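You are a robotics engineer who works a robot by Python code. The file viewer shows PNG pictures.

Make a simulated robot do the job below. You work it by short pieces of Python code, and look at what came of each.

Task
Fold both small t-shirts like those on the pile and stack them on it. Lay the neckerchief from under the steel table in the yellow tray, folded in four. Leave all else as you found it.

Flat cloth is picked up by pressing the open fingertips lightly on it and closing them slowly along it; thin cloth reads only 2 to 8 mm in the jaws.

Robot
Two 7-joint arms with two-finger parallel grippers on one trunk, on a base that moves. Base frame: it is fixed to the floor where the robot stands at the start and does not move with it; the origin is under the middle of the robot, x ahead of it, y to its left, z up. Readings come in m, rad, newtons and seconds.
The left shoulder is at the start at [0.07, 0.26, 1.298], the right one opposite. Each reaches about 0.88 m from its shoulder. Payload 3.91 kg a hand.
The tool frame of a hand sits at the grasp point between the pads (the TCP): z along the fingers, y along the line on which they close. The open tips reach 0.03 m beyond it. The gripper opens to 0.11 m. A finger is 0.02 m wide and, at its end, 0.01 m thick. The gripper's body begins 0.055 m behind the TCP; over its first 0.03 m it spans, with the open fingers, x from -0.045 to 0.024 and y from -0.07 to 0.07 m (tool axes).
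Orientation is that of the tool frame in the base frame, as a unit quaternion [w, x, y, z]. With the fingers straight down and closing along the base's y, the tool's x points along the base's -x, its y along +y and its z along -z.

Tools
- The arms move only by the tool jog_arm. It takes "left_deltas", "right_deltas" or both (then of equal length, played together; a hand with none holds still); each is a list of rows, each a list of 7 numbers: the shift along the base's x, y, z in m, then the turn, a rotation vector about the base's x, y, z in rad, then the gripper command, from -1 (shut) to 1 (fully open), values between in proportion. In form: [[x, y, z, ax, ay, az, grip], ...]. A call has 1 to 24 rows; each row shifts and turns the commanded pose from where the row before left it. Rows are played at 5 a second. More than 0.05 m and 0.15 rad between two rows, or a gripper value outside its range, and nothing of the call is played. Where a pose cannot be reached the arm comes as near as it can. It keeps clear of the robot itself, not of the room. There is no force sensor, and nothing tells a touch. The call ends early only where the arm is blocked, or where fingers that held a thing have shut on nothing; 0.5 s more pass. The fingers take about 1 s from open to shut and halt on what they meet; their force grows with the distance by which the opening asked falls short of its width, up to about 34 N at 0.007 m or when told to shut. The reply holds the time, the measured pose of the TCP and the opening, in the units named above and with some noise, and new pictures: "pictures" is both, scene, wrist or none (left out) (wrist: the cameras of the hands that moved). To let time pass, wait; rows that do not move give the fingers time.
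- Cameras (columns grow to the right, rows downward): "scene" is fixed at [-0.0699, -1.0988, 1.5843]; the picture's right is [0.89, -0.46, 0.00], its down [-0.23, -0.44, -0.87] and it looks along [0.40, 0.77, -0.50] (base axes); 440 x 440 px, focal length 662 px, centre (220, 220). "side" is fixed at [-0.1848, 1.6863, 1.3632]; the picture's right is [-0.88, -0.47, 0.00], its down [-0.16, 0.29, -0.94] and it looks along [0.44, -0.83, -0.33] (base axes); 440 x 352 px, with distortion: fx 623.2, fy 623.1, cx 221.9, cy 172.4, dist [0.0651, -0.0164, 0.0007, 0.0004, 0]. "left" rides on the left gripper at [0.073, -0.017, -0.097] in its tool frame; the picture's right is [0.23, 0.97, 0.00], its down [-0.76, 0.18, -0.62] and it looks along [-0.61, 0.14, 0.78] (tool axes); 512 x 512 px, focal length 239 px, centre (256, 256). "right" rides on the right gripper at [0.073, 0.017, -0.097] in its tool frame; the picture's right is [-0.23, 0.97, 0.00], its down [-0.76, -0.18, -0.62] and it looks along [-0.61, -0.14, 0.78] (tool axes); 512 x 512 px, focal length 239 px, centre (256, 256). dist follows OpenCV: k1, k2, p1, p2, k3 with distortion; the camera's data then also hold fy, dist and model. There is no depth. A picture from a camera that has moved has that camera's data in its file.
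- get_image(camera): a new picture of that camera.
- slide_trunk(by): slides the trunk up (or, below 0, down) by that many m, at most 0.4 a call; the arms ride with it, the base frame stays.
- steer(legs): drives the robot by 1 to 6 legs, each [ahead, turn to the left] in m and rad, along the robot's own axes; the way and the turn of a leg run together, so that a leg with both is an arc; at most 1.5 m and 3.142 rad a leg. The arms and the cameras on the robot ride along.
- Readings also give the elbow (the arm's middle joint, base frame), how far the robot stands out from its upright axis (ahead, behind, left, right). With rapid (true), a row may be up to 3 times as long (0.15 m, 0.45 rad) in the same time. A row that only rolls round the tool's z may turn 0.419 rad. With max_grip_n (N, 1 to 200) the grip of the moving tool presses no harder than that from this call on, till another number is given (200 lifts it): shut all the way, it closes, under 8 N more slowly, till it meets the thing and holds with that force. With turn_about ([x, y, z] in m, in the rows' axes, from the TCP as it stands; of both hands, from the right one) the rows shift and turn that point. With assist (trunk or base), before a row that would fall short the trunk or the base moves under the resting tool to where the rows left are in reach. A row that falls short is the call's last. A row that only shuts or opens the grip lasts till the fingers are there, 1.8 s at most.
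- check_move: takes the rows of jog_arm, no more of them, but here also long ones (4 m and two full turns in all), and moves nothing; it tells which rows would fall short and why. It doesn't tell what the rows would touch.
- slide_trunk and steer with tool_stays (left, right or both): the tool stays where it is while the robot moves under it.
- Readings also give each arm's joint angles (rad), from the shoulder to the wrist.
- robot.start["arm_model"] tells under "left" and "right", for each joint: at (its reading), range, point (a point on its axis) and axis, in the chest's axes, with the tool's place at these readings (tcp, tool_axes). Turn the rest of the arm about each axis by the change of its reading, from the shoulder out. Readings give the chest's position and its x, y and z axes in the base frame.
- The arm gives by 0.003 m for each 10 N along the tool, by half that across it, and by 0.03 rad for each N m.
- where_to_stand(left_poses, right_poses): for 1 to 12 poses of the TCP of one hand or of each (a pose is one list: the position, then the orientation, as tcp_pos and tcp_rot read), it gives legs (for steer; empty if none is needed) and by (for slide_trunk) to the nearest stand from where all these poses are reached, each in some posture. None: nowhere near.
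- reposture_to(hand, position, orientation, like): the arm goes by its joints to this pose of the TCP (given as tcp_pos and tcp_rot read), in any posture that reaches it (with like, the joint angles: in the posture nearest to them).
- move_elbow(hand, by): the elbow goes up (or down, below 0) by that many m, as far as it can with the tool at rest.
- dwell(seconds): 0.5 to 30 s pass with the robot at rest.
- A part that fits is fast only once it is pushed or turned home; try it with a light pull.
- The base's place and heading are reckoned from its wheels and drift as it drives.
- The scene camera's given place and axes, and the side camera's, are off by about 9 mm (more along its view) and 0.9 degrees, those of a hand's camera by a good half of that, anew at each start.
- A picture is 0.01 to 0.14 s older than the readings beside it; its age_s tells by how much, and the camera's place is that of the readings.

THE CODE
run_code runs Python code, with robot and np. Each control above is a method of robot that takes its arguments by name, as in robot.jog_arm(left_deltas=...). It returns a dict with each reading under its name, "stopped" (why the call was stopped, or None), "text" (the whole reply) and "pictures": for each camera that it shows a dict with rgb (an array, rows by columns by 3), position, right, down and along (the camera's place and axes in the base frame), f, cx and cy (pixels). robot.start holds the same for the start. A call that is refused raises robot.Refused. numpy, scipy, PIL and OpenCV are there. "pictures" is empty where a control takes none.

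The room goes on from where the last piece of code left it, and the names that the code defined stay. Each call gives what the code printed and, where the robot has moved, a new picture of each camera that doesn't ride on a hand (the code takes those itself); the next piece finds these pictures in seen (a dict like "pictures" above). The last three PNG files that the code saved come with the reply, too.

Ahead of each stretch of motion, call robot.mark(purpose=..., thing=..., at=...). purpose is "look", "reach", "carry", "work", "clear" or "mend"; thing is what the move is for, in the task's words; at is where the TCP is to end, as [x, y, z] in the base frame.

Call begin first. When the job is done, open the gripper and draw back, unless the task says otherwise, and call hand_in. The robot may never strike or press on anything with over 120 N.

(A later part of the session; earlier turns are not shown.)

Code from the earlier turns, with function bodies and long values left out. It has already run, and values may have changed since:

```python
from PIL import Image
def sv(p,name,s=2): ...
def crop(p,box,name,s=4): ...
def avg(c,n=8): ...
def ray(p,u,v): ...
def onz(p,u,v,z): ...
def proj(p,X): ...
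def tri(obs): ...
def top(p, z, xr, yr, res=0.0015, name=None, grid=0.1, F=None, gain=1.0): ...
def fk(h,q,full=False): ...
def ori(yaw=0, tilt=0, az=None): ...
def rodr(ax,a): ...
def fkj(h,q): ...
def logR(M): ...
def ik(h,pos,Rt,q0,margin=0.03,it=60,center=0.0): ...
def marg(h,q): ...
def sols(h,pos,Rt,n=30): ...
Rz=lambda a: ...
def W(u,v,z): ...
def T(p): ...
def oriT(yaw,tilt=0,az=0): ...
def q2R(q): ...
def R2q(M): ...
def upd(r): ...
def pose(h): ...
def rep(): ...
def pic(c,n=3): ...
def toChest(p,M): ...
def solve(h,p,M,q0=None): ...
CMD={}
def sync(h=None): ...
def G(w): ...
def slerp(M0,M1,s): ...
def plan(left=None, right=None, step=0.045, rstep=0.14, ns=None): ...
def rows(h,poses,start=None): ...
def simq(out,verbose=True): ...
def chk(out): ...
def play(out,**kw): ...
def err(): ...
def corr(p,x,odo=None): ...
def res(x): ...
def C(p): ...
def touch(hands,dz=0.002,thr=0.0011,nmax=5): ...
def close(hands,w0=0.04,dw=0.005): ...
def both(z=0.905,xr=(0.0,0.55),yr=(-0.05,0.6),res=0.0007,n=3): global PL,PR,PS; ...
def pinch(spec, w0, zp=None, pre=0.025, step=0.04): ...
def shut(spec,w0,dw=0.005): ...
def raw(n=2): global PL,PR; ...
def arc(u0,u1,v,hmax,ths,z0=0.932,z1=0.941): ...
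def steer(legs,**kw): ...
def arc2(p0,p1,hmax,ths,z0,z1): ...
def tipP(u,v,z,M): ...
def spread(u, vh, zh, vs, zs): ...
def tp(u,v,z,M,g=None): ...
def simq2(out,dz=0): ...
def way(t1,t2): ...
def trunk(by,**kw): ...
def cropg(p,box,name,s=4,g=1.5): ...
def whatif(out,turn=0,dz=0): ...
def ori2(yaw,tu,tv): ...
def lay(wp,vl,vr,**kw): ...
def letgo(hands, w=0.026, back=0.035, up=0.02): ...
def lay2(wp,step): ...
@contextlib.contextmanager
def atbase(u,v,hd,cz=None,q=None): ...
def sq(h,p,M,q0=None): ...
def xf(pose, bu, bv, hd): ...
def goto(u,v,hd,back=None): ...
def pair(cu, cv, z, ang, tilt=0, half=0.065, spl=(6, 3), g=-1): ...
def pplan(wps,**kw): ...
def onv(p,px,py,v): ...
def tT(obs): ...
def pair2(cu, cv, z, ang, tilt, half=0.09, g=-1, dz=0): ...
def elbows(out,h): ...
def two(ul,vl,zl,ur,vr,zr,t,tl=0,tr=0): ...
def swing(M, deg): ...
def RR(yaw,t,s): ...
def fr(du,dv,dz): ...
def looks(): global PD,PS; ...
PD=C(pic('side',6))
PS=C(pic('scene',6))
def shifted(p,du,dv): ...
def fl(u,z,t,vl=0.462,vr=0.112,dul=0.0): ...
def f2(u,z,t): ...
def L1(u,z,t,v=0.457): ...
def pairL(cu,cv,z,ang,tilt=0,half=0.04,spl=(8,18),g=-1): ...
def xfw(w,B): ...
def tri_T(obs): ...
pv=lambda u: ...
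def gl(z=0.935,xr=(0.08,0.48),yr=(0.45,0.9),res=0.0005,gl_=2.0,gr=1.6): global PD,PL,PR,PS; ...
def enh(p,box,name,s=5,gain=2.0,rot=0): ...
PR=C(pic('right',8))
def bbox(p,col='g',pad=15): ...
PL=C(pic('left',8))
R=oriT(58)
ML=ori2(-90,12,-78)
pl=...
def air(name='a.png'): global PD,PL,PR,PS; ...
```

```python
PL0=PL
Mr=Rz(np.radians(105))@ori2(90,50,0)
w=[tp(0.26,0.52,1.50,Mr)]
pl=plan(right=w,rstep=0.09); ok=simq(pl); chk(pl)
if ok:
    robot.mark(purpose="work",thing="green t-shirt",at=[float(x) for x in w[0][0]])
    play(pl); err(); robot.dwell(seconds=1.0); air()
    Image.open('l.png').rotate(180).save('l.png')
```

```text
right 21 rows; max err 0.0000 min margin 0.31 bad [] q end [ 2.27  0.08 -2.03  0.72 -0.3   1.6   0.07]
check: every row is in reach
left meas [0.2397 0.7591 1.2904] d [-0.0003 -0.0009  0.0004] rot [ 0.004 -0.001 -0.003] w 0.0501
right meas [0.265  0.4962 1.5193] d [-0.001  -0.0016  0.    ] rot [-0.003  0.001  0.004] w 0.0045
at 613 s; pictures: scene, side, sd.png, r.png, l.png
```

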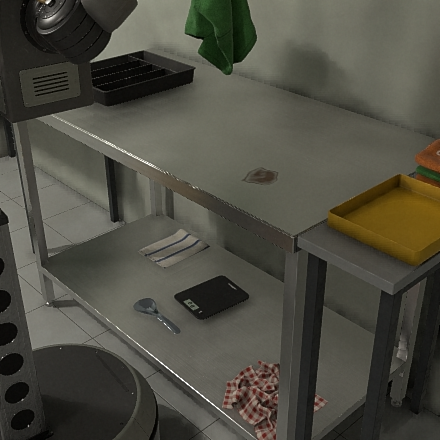

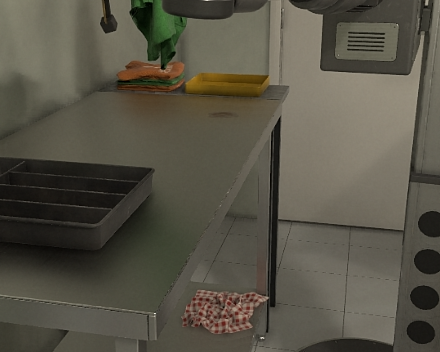

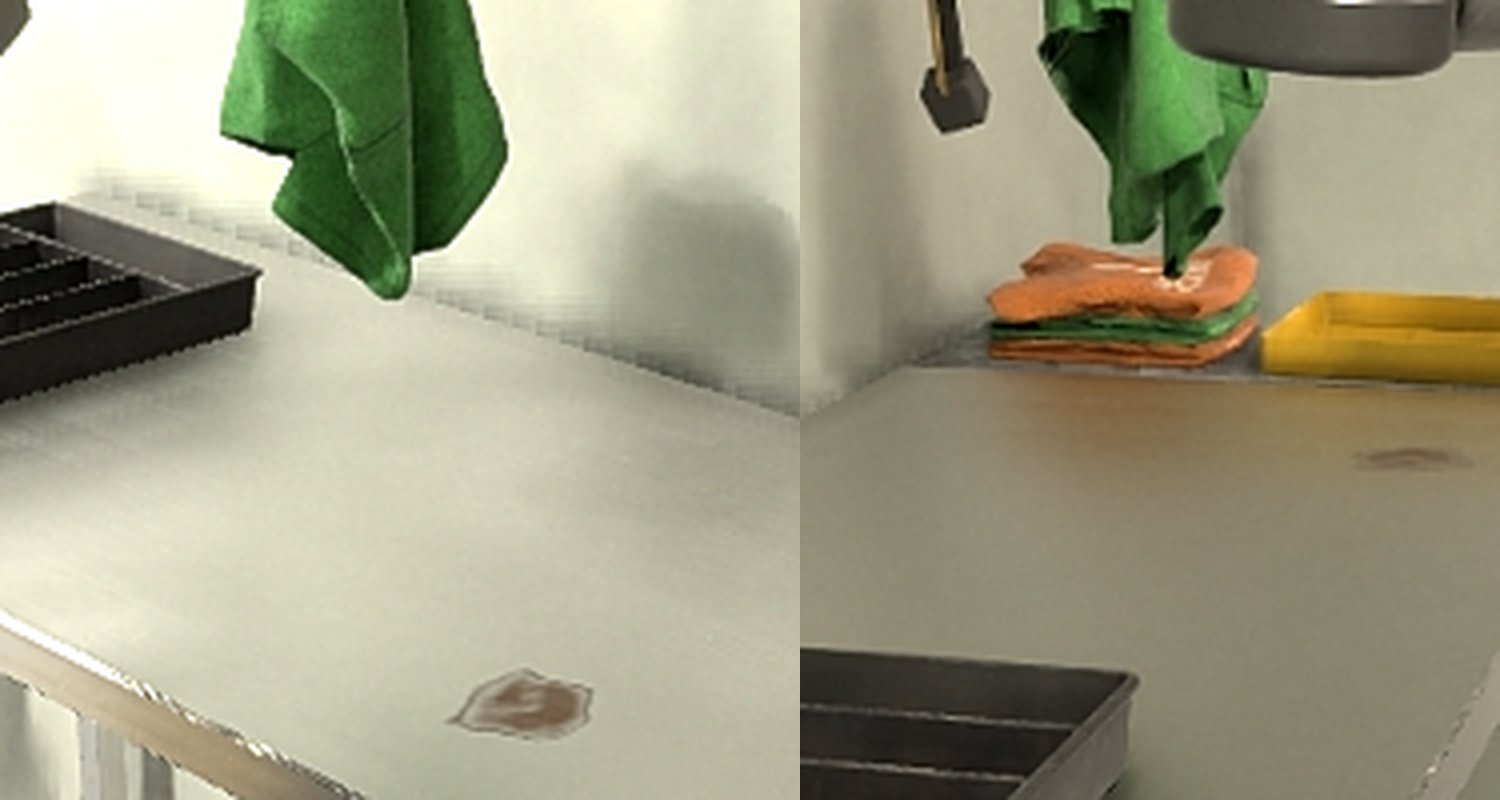

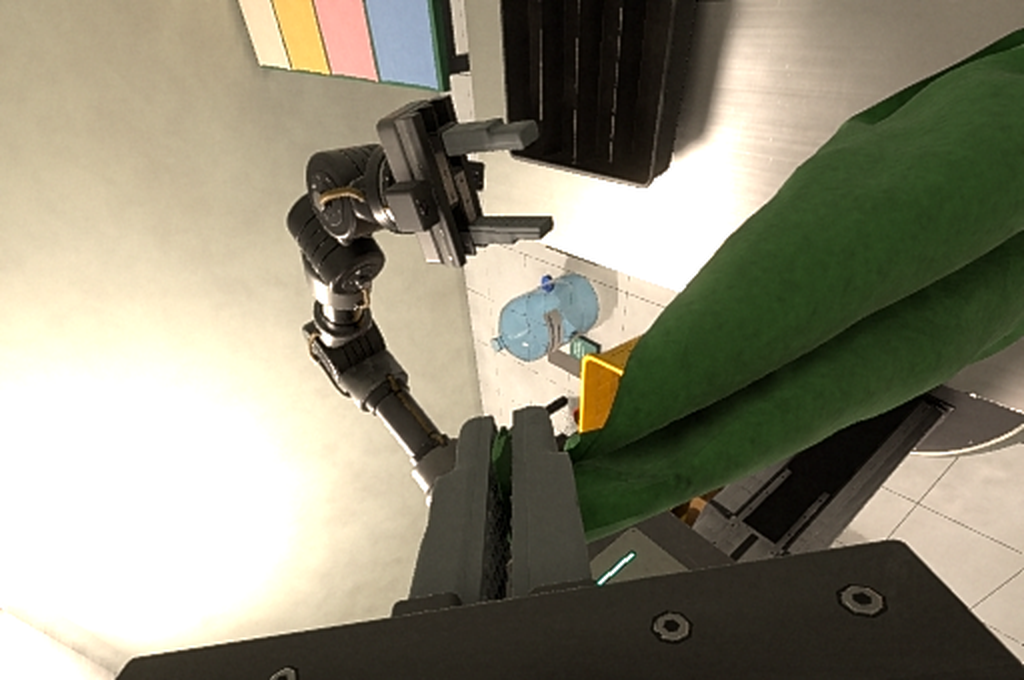

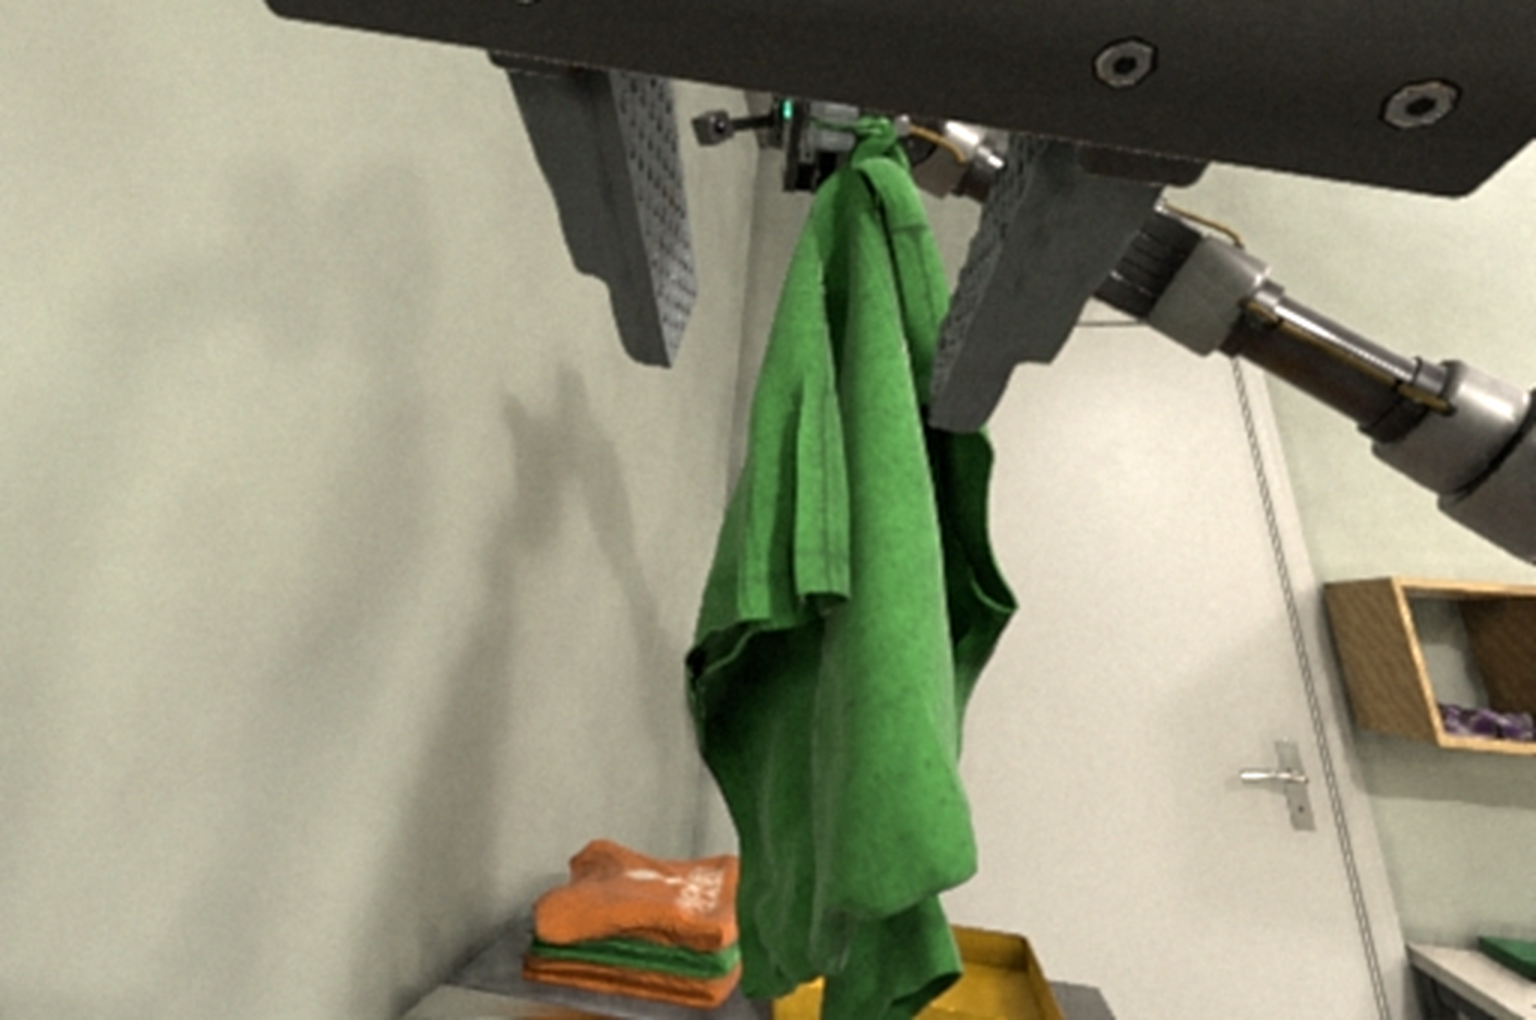

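```python
rep()
print({k:(v if k!='rgb' else None) for k,v in PL0.items()})
def rotcam(p,c0,c1,deg):
    Q=Rz(np.radians(deg)); q=dict(p)
    q['position']=Q@(np.array(p['position'])-c0)+c1
    for k in('right','down','along'): q[k]=Q@np.array(p[k])
    return q
c0=W(0.24,0.4986,1.5195)+ori2(90,58,0)[:,2]*0.03
p,M=pose('right'); c1=p+M[:,2]*0.03; print(T(c0),T(c1))
V=rotcam(PL0,c0,c1,105)
un=lambda x,y:((1536-x)/3,(1020-y)/3)
print('lower neck',tT([(V,765/3,443/3),(PL,*un(1017,605))]))
print('upper neck',tT([(V,778/3,648/3),(PL,*un(985,430))]))
print('armhole',tT([(V,735/3,822/3),(PL,*un(895,230))]))
print('corner',tT([(V,907/3,215/3),(PL,*un(975,875))]))
PL=C(pic('left',8)); enh(PL,(150,90,320,310),'e.png',6,rot=180); enh(PL0,(180,110,300,310),'f.png',6,rot=180)
```

```text
t 612.3 base T [-0.312  0.554] hd -0.098 chest z 1.3117
left [0.2397 0.7591 1.2904] w 0.0501 q [ 1.64  1.23 -1.55  1.91 -0.28  0.64  1.33] elb [-0.03  1.14  1.32]
right [0.265  0.4962 1.5193] w 0.0045 q [ 2.28  0.07 -2.03  0.7  -0.36  1.62  0.01] elb [0.03 0.26 1.55]
{'position': array([0.57034934, 0.72290575, 1.23615886]), 'right': array([ 0.9089721 ,  0.41051033, -0.07110865]), 'down': array([-0.12749279,  0.4364592 ,  0.89057934]), 'along': array([ 0.39664032, -0.80051632,  0.44916779]), 'f': 238.8, 'cx': 256.0, 'cy': 256.0, 'age_s': 0.036, 'rgb': None, 'cam': 'left', 'base': [0.1342, 0.2827, 0.164]}
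[0.26544144 0.4986     1.50360242] [0.25890394 0.51832863 1.49996708]
lower neck (array([0.172, 0.499, 1.246]), [0.0014, 0.0014])
upper neck (array([0.182, 0.514, 1.323]), [0.0021, 0.0021])
armhole (array([0.222, 0.515, 1.432]), [0.0034, 0.0034])
corner (array([0.201, 0.564, 1.165]), [0.0007, 0.0007])
code180:7: RuntimeWarning: invalid value encountered in power
  out=c*((L/B)**1.2*110/L*(B/B.mean())**0.25)[...,None]
code180:8: RuntimeWarning: invalid value encountered in cast
  Image.fromarray(np.clip(out,0,255).astype(np.uint8)).rotate(rot,expand=True).save(name)
at 615 s; pictures: e.png, f.png
```

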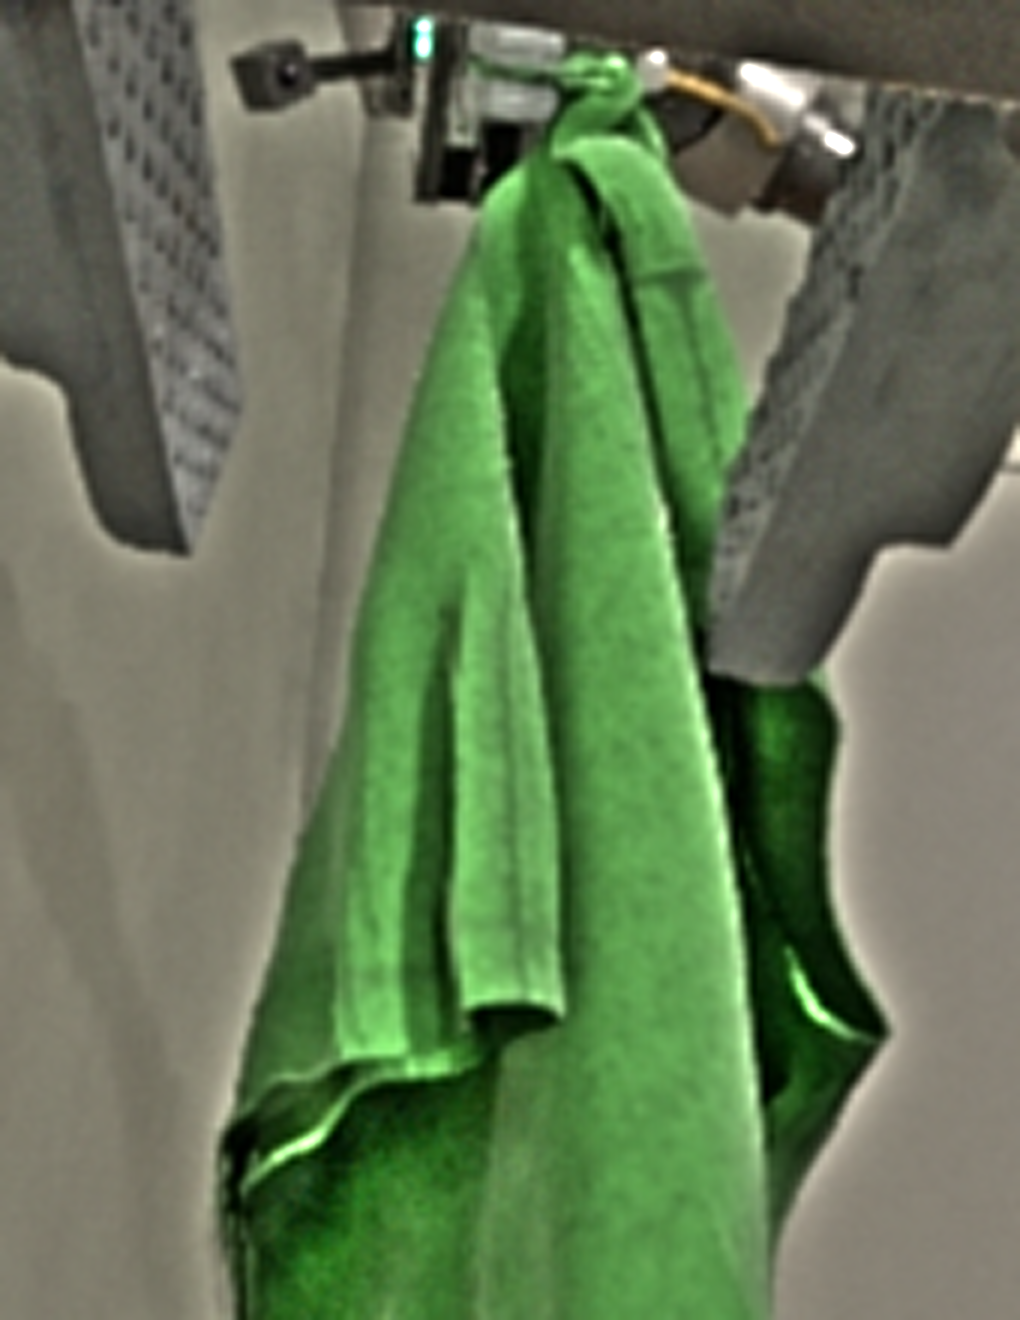

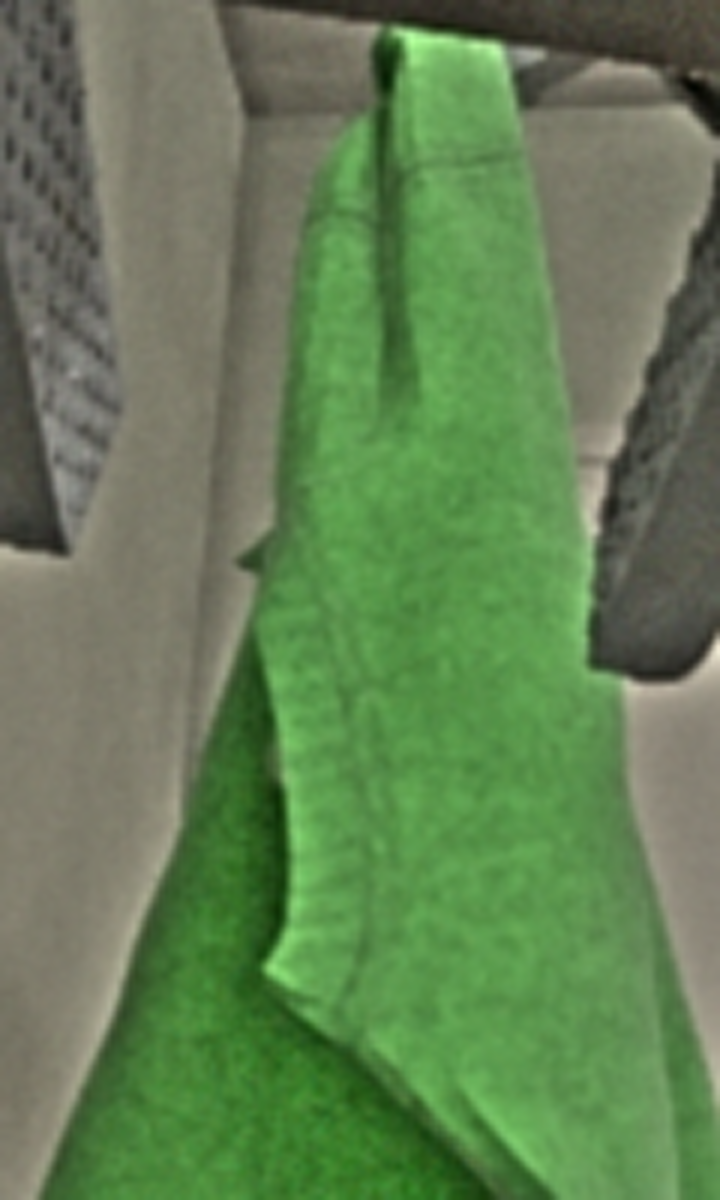

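```python
PL1=PL; PD=C(pic('side',6)); crop({'rgb':np.clip(PD['rgb']*1.8,0,255).astype(np.uint8)},(110,0,210,80),'d.png',9)
px=un(824,597)
for v in(0.54,0.56,0.58,0.60,0.62):
    X=onv(PL1,*px,v); print(v,np.round(X,3))
print(tT([(PL1,*px),(PD,146.25,2.5)]))
print('hem fold',tT([(PL1,*un(690,657)),(PD,70+240/4,48/4)]))
```

```text
0.54 [0.254 0.54  1.244]
0.56 [0.252 0.56  1.243]
0.58 [0.251 0.58  1.243]
0.6 [0.249 0.6   1.242]
0.62 [0.247 0.62  1.242]
(array([0.251, 0.574, 1.243]), [0.0007, 0.0007])
hem fold (array([0.314, 0.519, 1.217]), [0.0001, 0.0001])
at 615 s; pictures: d.png
```

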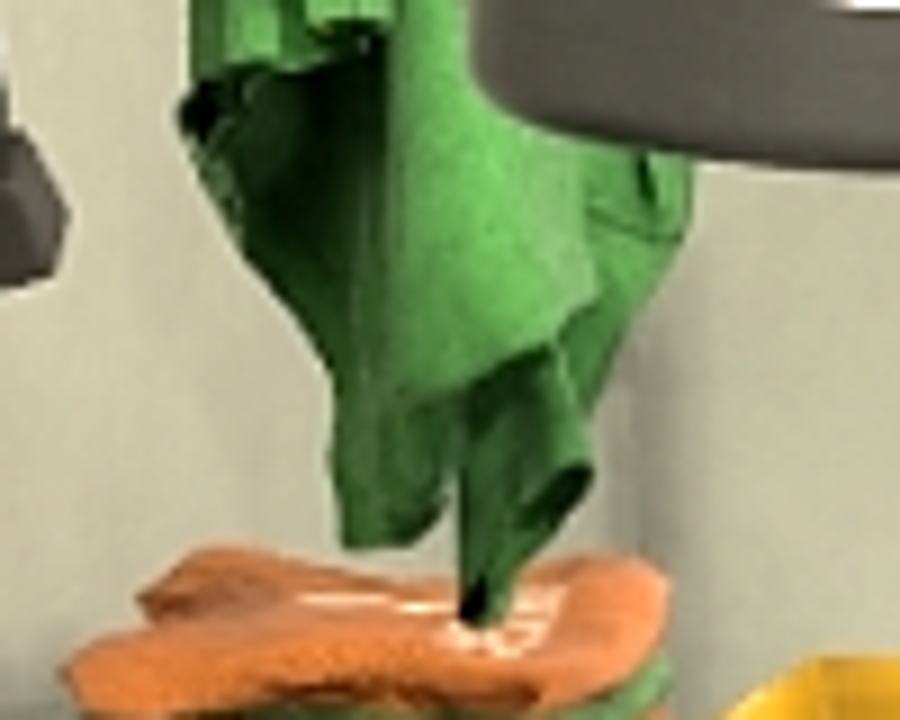

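```python
ML=oriT(-90); ML=Rz(np.radians(4))@ori2(-90,0,-80)
w=[tp(0.245,0.655,1.258,ML,G(0.042))]
robot.mark(purpose="reach",thing="green t-shirt",at=[float(x) for x in tp(0.25,0.555,1.258,ML)[0]])
pl=plan(left=w,step=0.03); assert simq(pl); play(pl); err()
PL=C(pic('left',6)); Image.fromarray(np.clip(PL['rgb']*1.7,0,255).astype(np.uint8)).crop((100,40,400,340)).resize((1200,1200),Image.LANCZOS).rotate(180).save('l.png')
```

```text
left 3 rows; max err 0.0000 min margin 0.60 bad [] q end [ 1.43  1.06 -1.35  1.9  -0.34  0.55  1.42]
left meas [0.2439 0.6829 1.263 ] d [ 0.001  -0.0015 -0.0002] rot [ 0.006 -0.005 -0.003] w 0.042
right meas [0.2655 0.4964 1.5191] d [-0.0004 -0.0014 -0.0002] rot [-0.003  0.001  0.004] w 0.0045
at 617 s; pictures: scene, side, l.png
```

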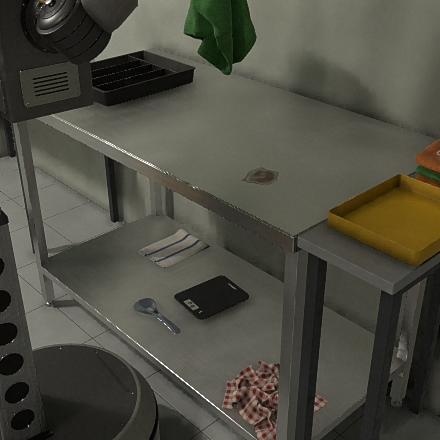

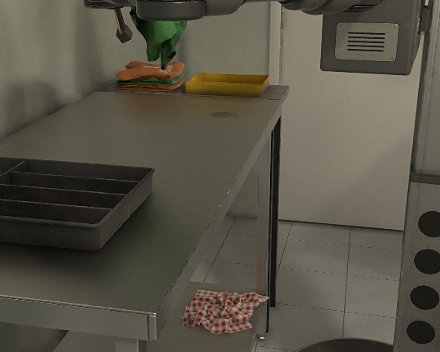

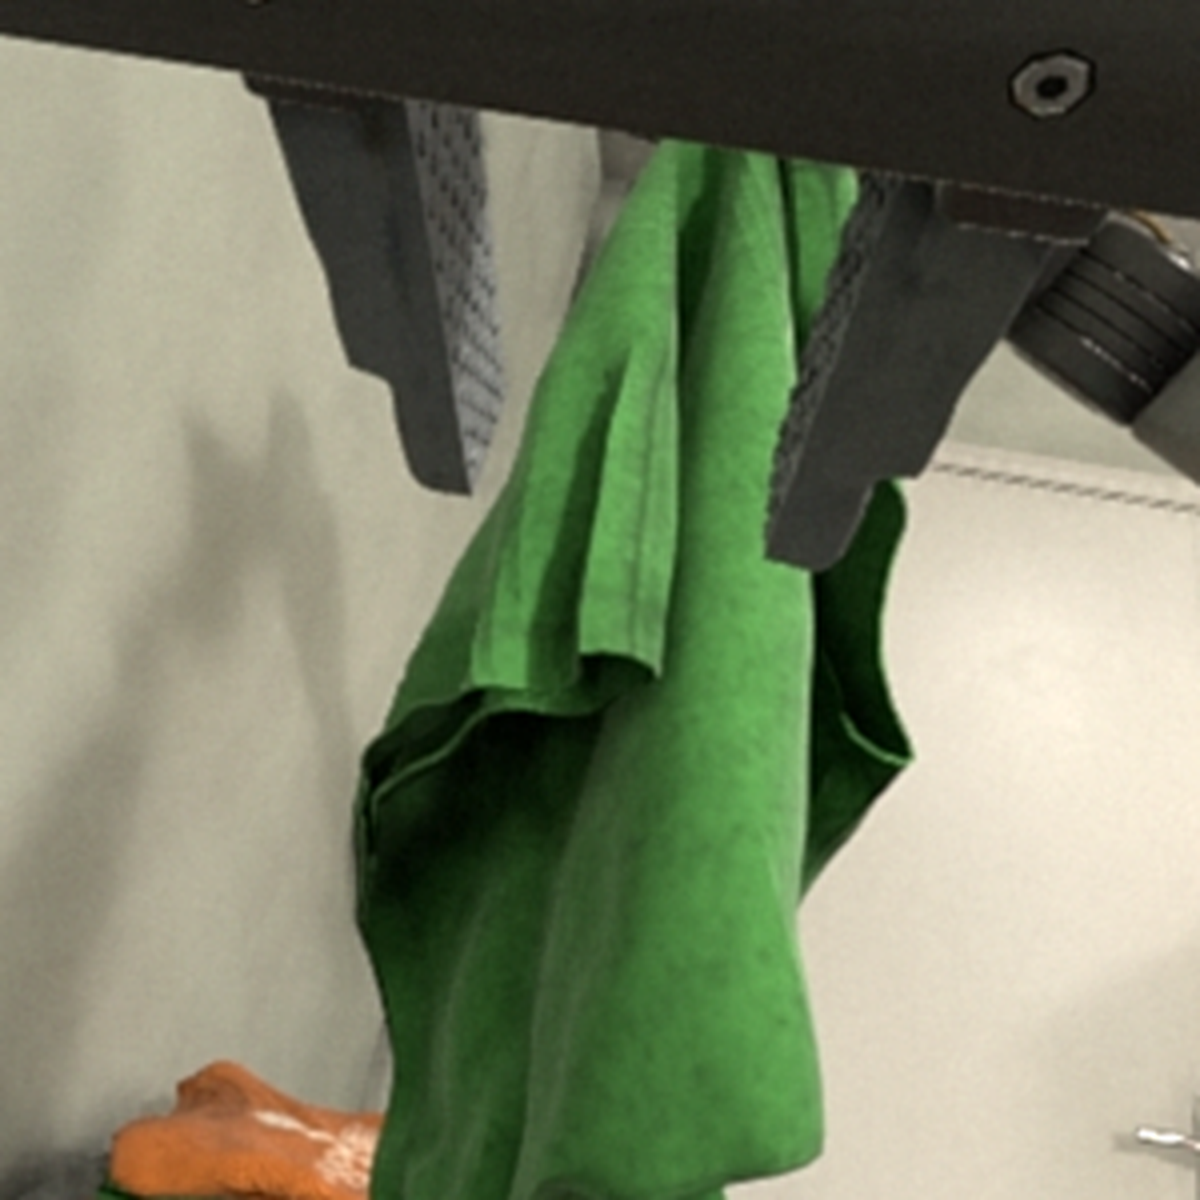

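```python
u2=lambda x,y:(100+(1200-x)/4,40+(1200-y)/4)
e1=lambda x,y:(150+(1020-x)/6,90+(1320-y)/6)
for n,a,b in[('loopL',e1(466,1006),u2(582,655)),('loopR',e1(564,1020),u2(659,677)),('seam',e1(517,1003),u2(630,655)),('pleat2',e1(340,1057),u2(472,683)),('pleat2b',e1(405,1057),u2(525,688)),('inner',e1(490,1063),u2(595,713)),('neck',e1(890,1033),u2(913,757))]:
    print(n,tT([(PL1,*a),(PL,*b)]))
```

```text
loopL (array([0.257, 0.56 , 1.244]), [0.001, 0.001])
loopR (array([0.239, 0.562, 1.243]), [0.0007, 0.0007])
seam (array([0.246, 0.569, 1.245]), [0.0015, 0.0015])
pleat2 (array([0.283, 0.551, 1.234]), [0.0009, 0.0009])
pleat2b (array([0.269, 0.557, 1.235]), [0.0009, 0.0009])
inner (array([0.254, 0.541, 1.235]), [0.0011, 0.0011])
neck (array([0.17 , 0.496, 1.246]), [0.0003, 0.0003])
at 617 s; pictures: none, as the robot has not moved
```

```python
w=[tp(0.248,0.585,1.26,ML,G(0.029)),tp(0.2485,0.547,1.26,ML,G(0.029))]
pl=plan(left=w,step=[0.03,0.013]); assert simq(pl); play(pl); err()
PL=C(pic('left',6)); Image.fromarray(np.clip(PL['rgb']*1.9,0,255).astype(np.uint8)).crop((100,40,400,340)).resize((1200,1200),Image.LANCZOS).rotate(180).save('l.png')
```

```text
left 6 rows; max err 0.0000 min margin 0.60 bad [] q end [ 1.38  0.81 -1.25  1.9  -0.42  0.3   1.44]
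left meas [0.2476 0.5755 1.2646] d [ 0.0012 -0.001  -0.0006] rot [-0.004 -0.001 -0.003] w 0.0291
right meas [0.2655 0.4964 1.5191] d [-0.0004 -0.0014 -0.0002] rot [-0.003  0.001  0.004] w 0.0045
at 619 s; pictures: scene, side, l.png
```

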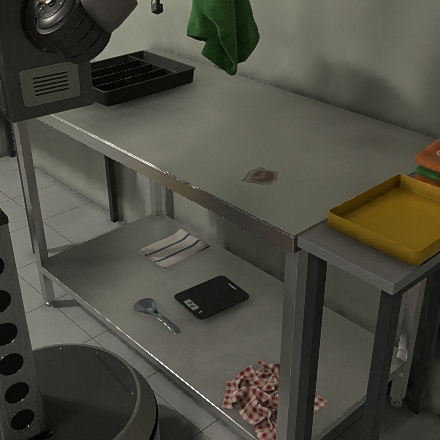

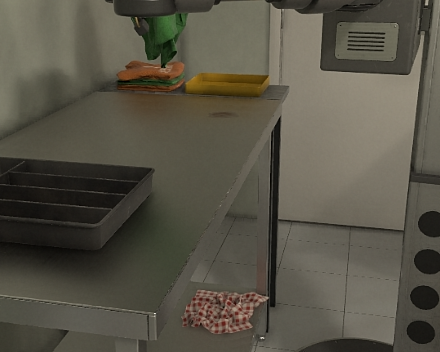

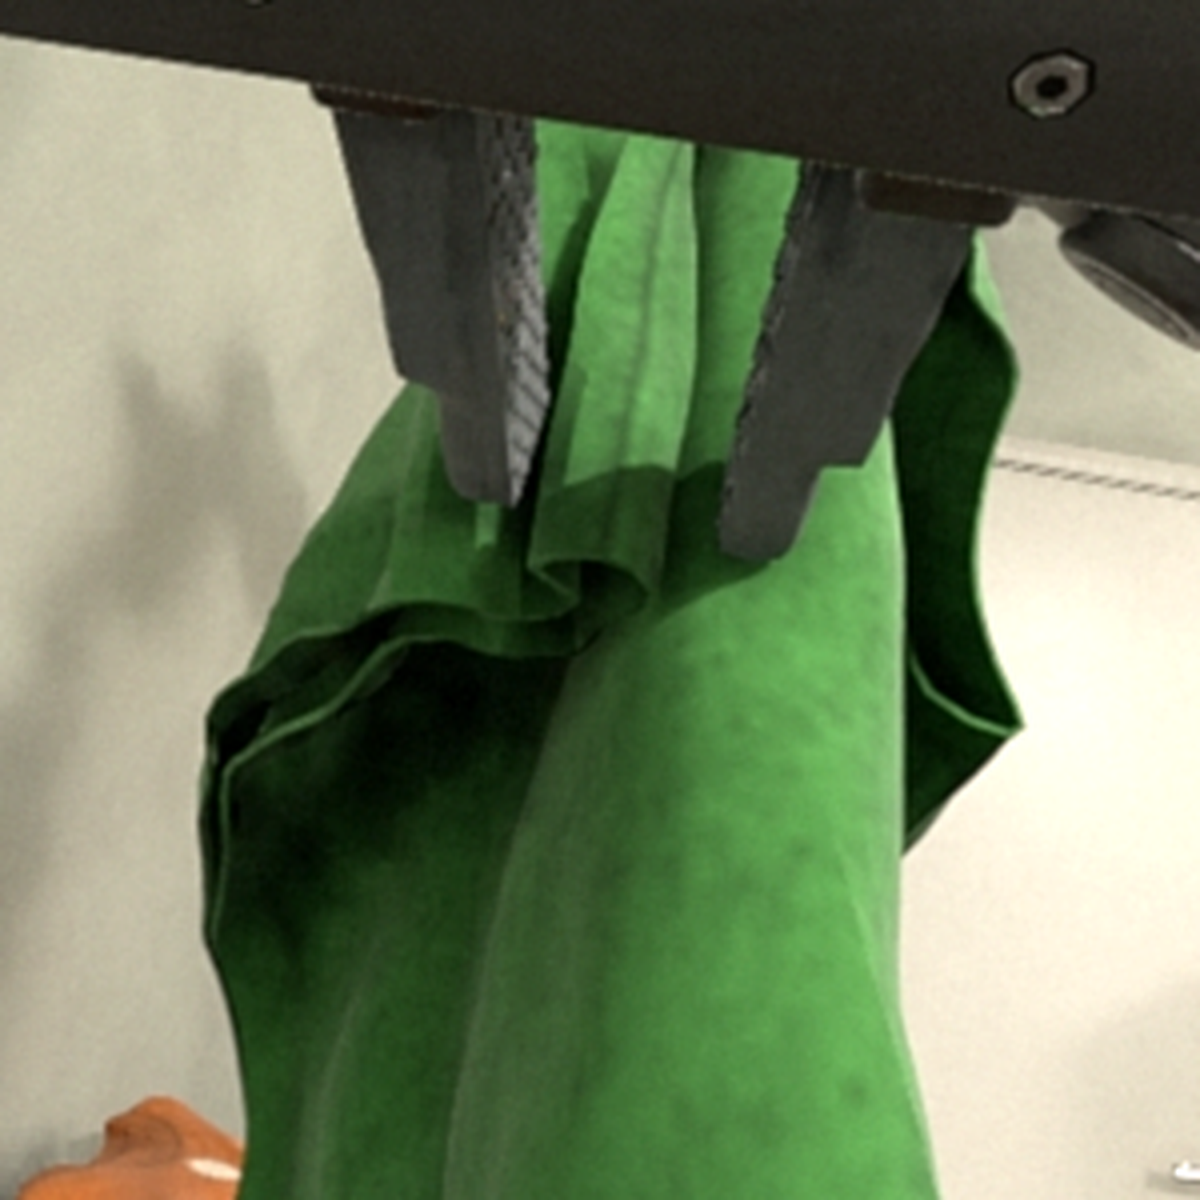

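```python
for n,b,z in[('loopL',u2(530,568),1.244),('loopR',u2(650,592),1.243),('seam',u2(605,562),1.245),('inner',u2(580,650),1.235),('neck',u2(1024,727),1.246),('pleat2',u2(380,607),1.234)]:
    print(n,T(onz(PL,*b,z)).round(3))
p,M=pose('left'); print(T(p+M[:,2]*0.03),T(PL['position']))
PS=C(pic('scene',4)); crop({'rgb':np.clip(PS['rgb']*2.0,0,255).astype(np.uint8)},(140,0,280,90),'s.png',6)
```

```text
loopL [0.259 0.536 1.244]
loopR [0.24  0.54  1.243]
seam [0.247 0.544 1.245]
inner [0.25  0.528 1.235]
neck [0.172 0.484 1.246]
pleat2 [0.282 0.533 1.234]
[0.24958179 0.54600544 1.25950932] [0.2284203  0.68188906 1.20853752]
at 620 s; pictures: s.png
```

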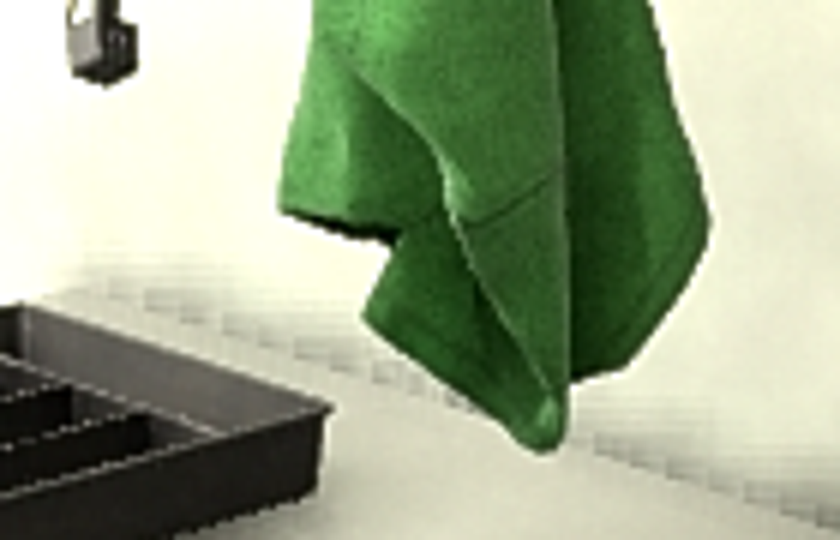

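```python
w=[tp(0.2505,0.526,1.258,ML,G(0.023))]
pl=plan(left=w,ns=[4]); assert simq(pl); play(pl); err()
PL=C(pic('left',6)); Image.fromarray(np.clip(PL['rgb']*1.9,0,255).astype(np.uint8)).crop((100,40,400,340)).resize((1200,1200),Image.LANCZOS).rotate(180).save('l.png')
```

```text
left 4 rows; max err 0.0000 min margin 0.61 bad [] q end [ 1.41  0.76 -1.32  1.88 -0.37  0.27  1.45]
left meas [0.2493 0.5545 1.2629] d [ 0.0009 -0.0009 -0.0003] rot [-0.004 -0.001 -0.003] w 0.0227
right meas [0.2655 0.4963 1.5191] d [-0.0004 -0.0015 -0.0002] rot [-0.003  0.001  0.004] w 0.0045
at 621 s; pictures: scene, side, l.png
```

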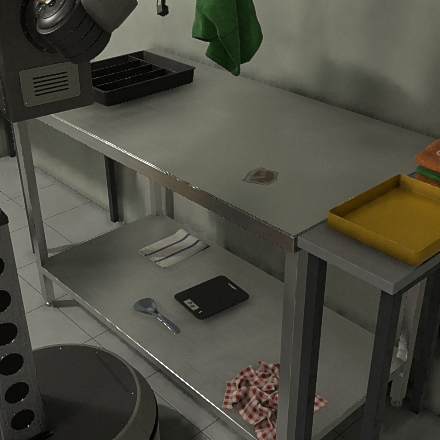

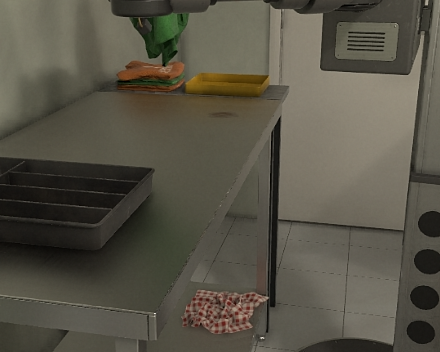

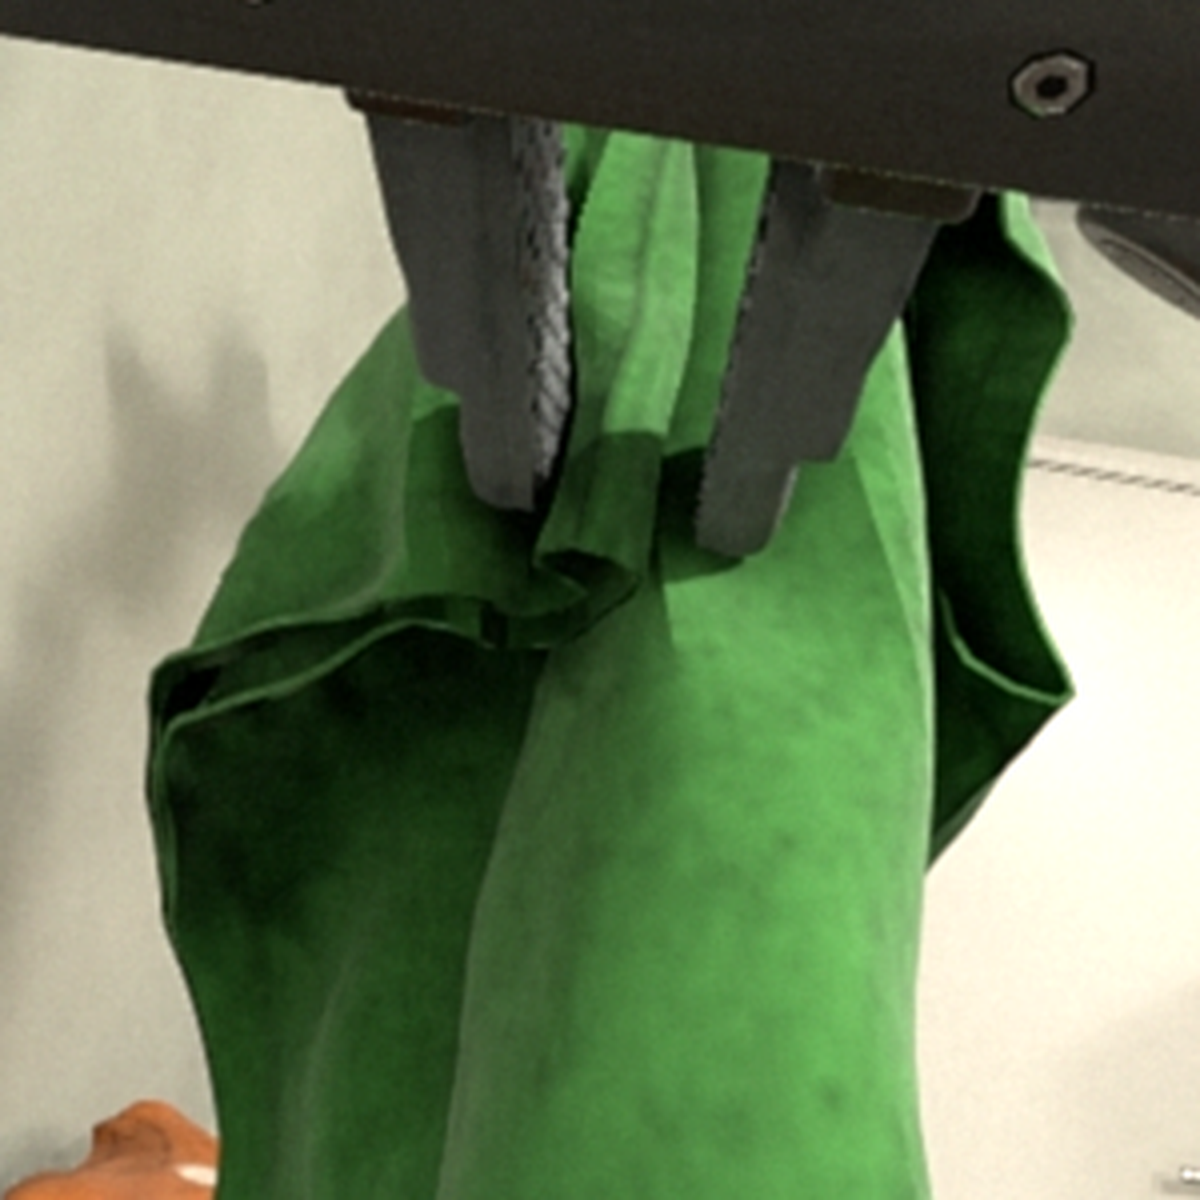

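```python
w=[tp(0.2505,0.521,1.257,ML,G(0.017)),tp(0.2505,0.519,1.257,ML,G(0.012)),(None,None,-1),(None,None,-1)]
pl=plan(left=w,ns=[1,1,1,1]); play(pl); err()
PL=C(pic('left',6)); Image.fromarray(np.clip(PL['rgb']*1.9,0,255).astype(np.uint8)).crop((100,40,400,340)).resize((1200,1200),Image.LANCZOS).rotate(180).save('l.png')
```

```text
left meas [0.2494 0.5481 1.262 ] d [ 0.0009 -0.0004 -0.0002] rot [ 0.003 -0.004 -0.006] w 0.0028
right meas [0.2655 0.4964 1.5191] d [-0.0004 -0.0014 -0.0002] rot [-0.003  0.001  0.004] w 0.0045
at 628 s; pictures: scene, side, l.png
```

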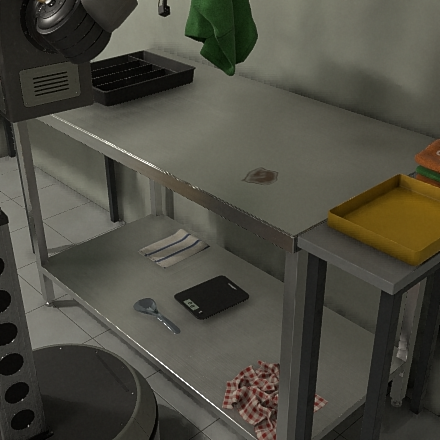

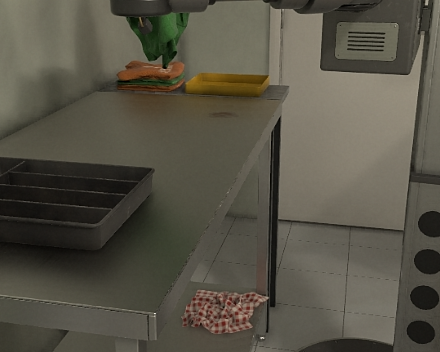

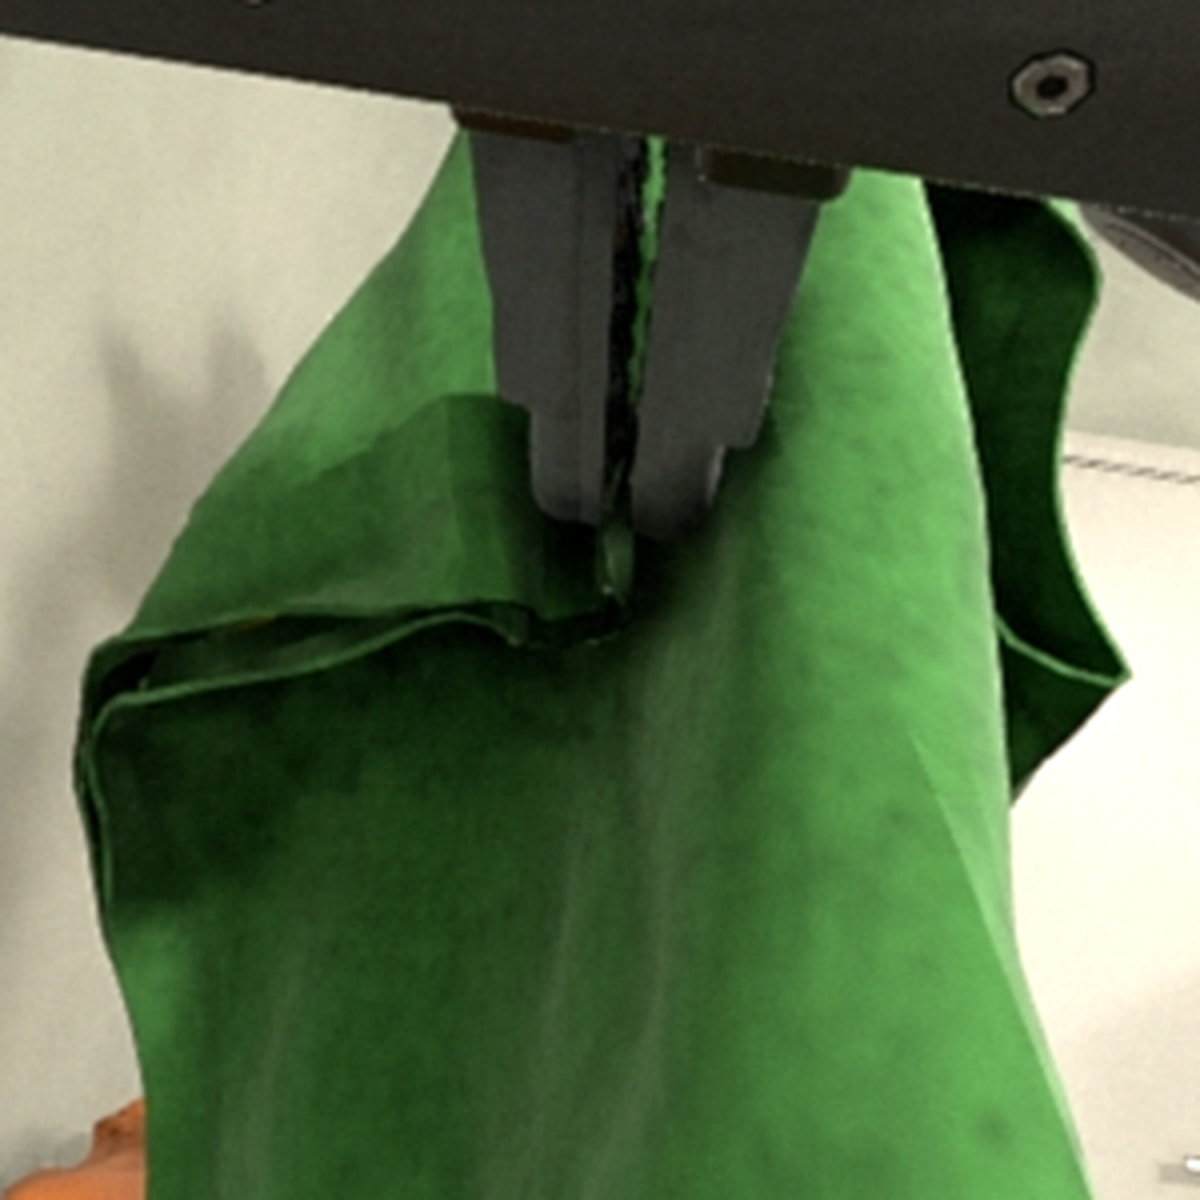

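```python
for yaw,tu,tv in[(250,30,20),(265,30,0),(265,40,20),(240,35,30),(275,45,0),(255,25,0)]:
    Mr=ori2(yaw,tu,tv); Ml=ori2(-90,35,-25)
    wl=[tp(0.24,0.62,1.33,ori2(-90,15,-60)),tp(0.2,0.66,1.47,Ml)]
    wr=[tp(0.25,0.49,1.47,slerp(CMD['right'][1],Mr,0.5)),tp(0.2,0.45,1.37,Mr)]
    pl=plan(left=wl,right=wr,step=0.03,rstep=0.1); print(yaw,tu,tv); simq(pl); chk(pl)
```

```text
250 30 20
left 16 rows; max err 0.0000 min margin 0.29 bad [] q end [ 2.66  0.63 -1.74  1.91 -1.18  0.42  1.61]
right 16 rows; max err 0.0000 min margin 0.32 bad [] q end [ 2.44  0.43 -1.74  1.91 -1.05  0.31 -1.19]
check: every row is in reach
265 30 0
left 18 rows; max err 0.0000 min margin 0.29 bad [] q end [ 2.66  0.63 -1.74  1.91 -1.18  0.42  1.61]
right 18 rows; max err 0.0000 min margin 0.03 bad [] q end [ 2.62  0.15 -1.93  1.79 -1.13  0.44 -1.49]
check: every row is in reach
265 40 20
left 18 rows; max err 0.0000 min margin 0.29 bad [] q end [ 2.66  0.63 -1.74  1.91 -1.18  0.42  1.61]
right 18 rows; max err 0.0000 min margin 0.30 bad [] q end [ 2.44  0.45 -1.71  2.06 -1.06  0.09 -1.37]
check: every row is in reach
240 35 30
left 14 rows; max err 0.0000 min margin 0.29 bad [] q end [ 2.66  0.63 -1.74  1.91 -1.18  0.42  1.61]
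right 14 rows; max err 0.0000 min margin 0.44 bad [] q end [ 2.32  0.56 -1.61  2.03 -0.99  0.14 -1.  ]
check: every row is in reach
275 45 0
left 22 rows; max err 0.0000 min margin 0.29 bad [] q end [ 2.66  0.63 -1.74  1.91 -1.18  0.42  1.61]
right 22 rows; max err 0.0000 min margin 0.04 bad [] q end [ 2.63  0.18 -1.88  2.02 -1.15  0.12 -1.47]
check: every row is in reach
255 25 0
left 16 rows; max err 0.0000 min margin 0.29 bad [] q end [ 2.66  0.63 -1.74  1.91 -1.18  0.42  1.61]
right 16 rows; max err 0.0000 min margin 0.02 bad [] q end [ 2.62  0.13 -1.97  1.71 -1.13  0.56 -1.38]
check: every row is in reach
at 628 s; pictures: scene, side
```

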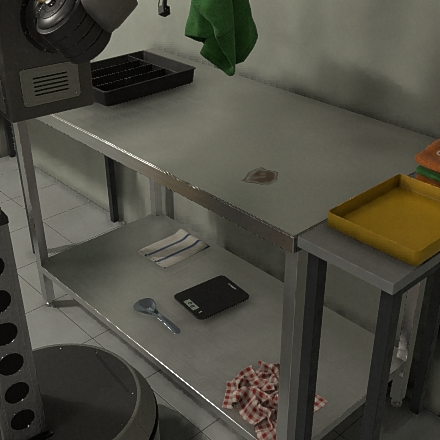

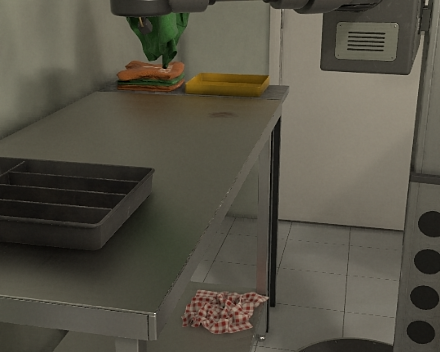

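```python
Mr=ori2(258,35,20); Ml=ori2(-90,33,-22); Mr0=CMD['right'][1]; Ml0=CMD['left'][1]
wl=[];wr=[]
for s in np.linspace(0,1,7)[1:]:
    ph=np.radians(-90+112*s); m=np.array([0.255,0.519,1.378])*(1-s)+np.array([0.2,0.555,1.415])*s; d=0.118*np.array([0,np.cos(ph),np.sin(ph)])
    wl.append(tp(*(m+d),slerp(Ml0,Ml,s))); wr.append(tp(*(m-d),slerp(Mr0,Mr,s)))
pl=plan(left=wl,right=wr,step=0.025,rstep=0.1); assert simq(pl); chk(pl)
robot.mark(purpose="work",thing="green t-shirt",at=[float(x) for x in wl[-1][0]])
play(pl); err(); robot.dwell(seconds=0.8); air(); raw()
```

```text
left 18 rows; max err 0.0000 min margin 0.28 bad [] q end [ 2.68  0.61 -1.79  1.89 -1.19  0.46  1.59]
right 18 rows; max err 0.0000 min margin 0.30 bad [] q end [ 2.44  0.45 -1.72  1.99 -1.05  0.21 -1.3 ]
check: every row is in reach
left meas [0.1841 0.6737 1.4824] d [ 0.     -0.0013  0.0001] rot [ 0.001 -0.002  0.004] w 0.0025
right meas [0.1833 0.4339 1.3936] d [ 0.0001 -0.002  -0.0001] rot [-0.002 -0.002 -0.001] w 0.0042
at 635 s; pictures: scene, side, l.png, r.png, lr.png
```

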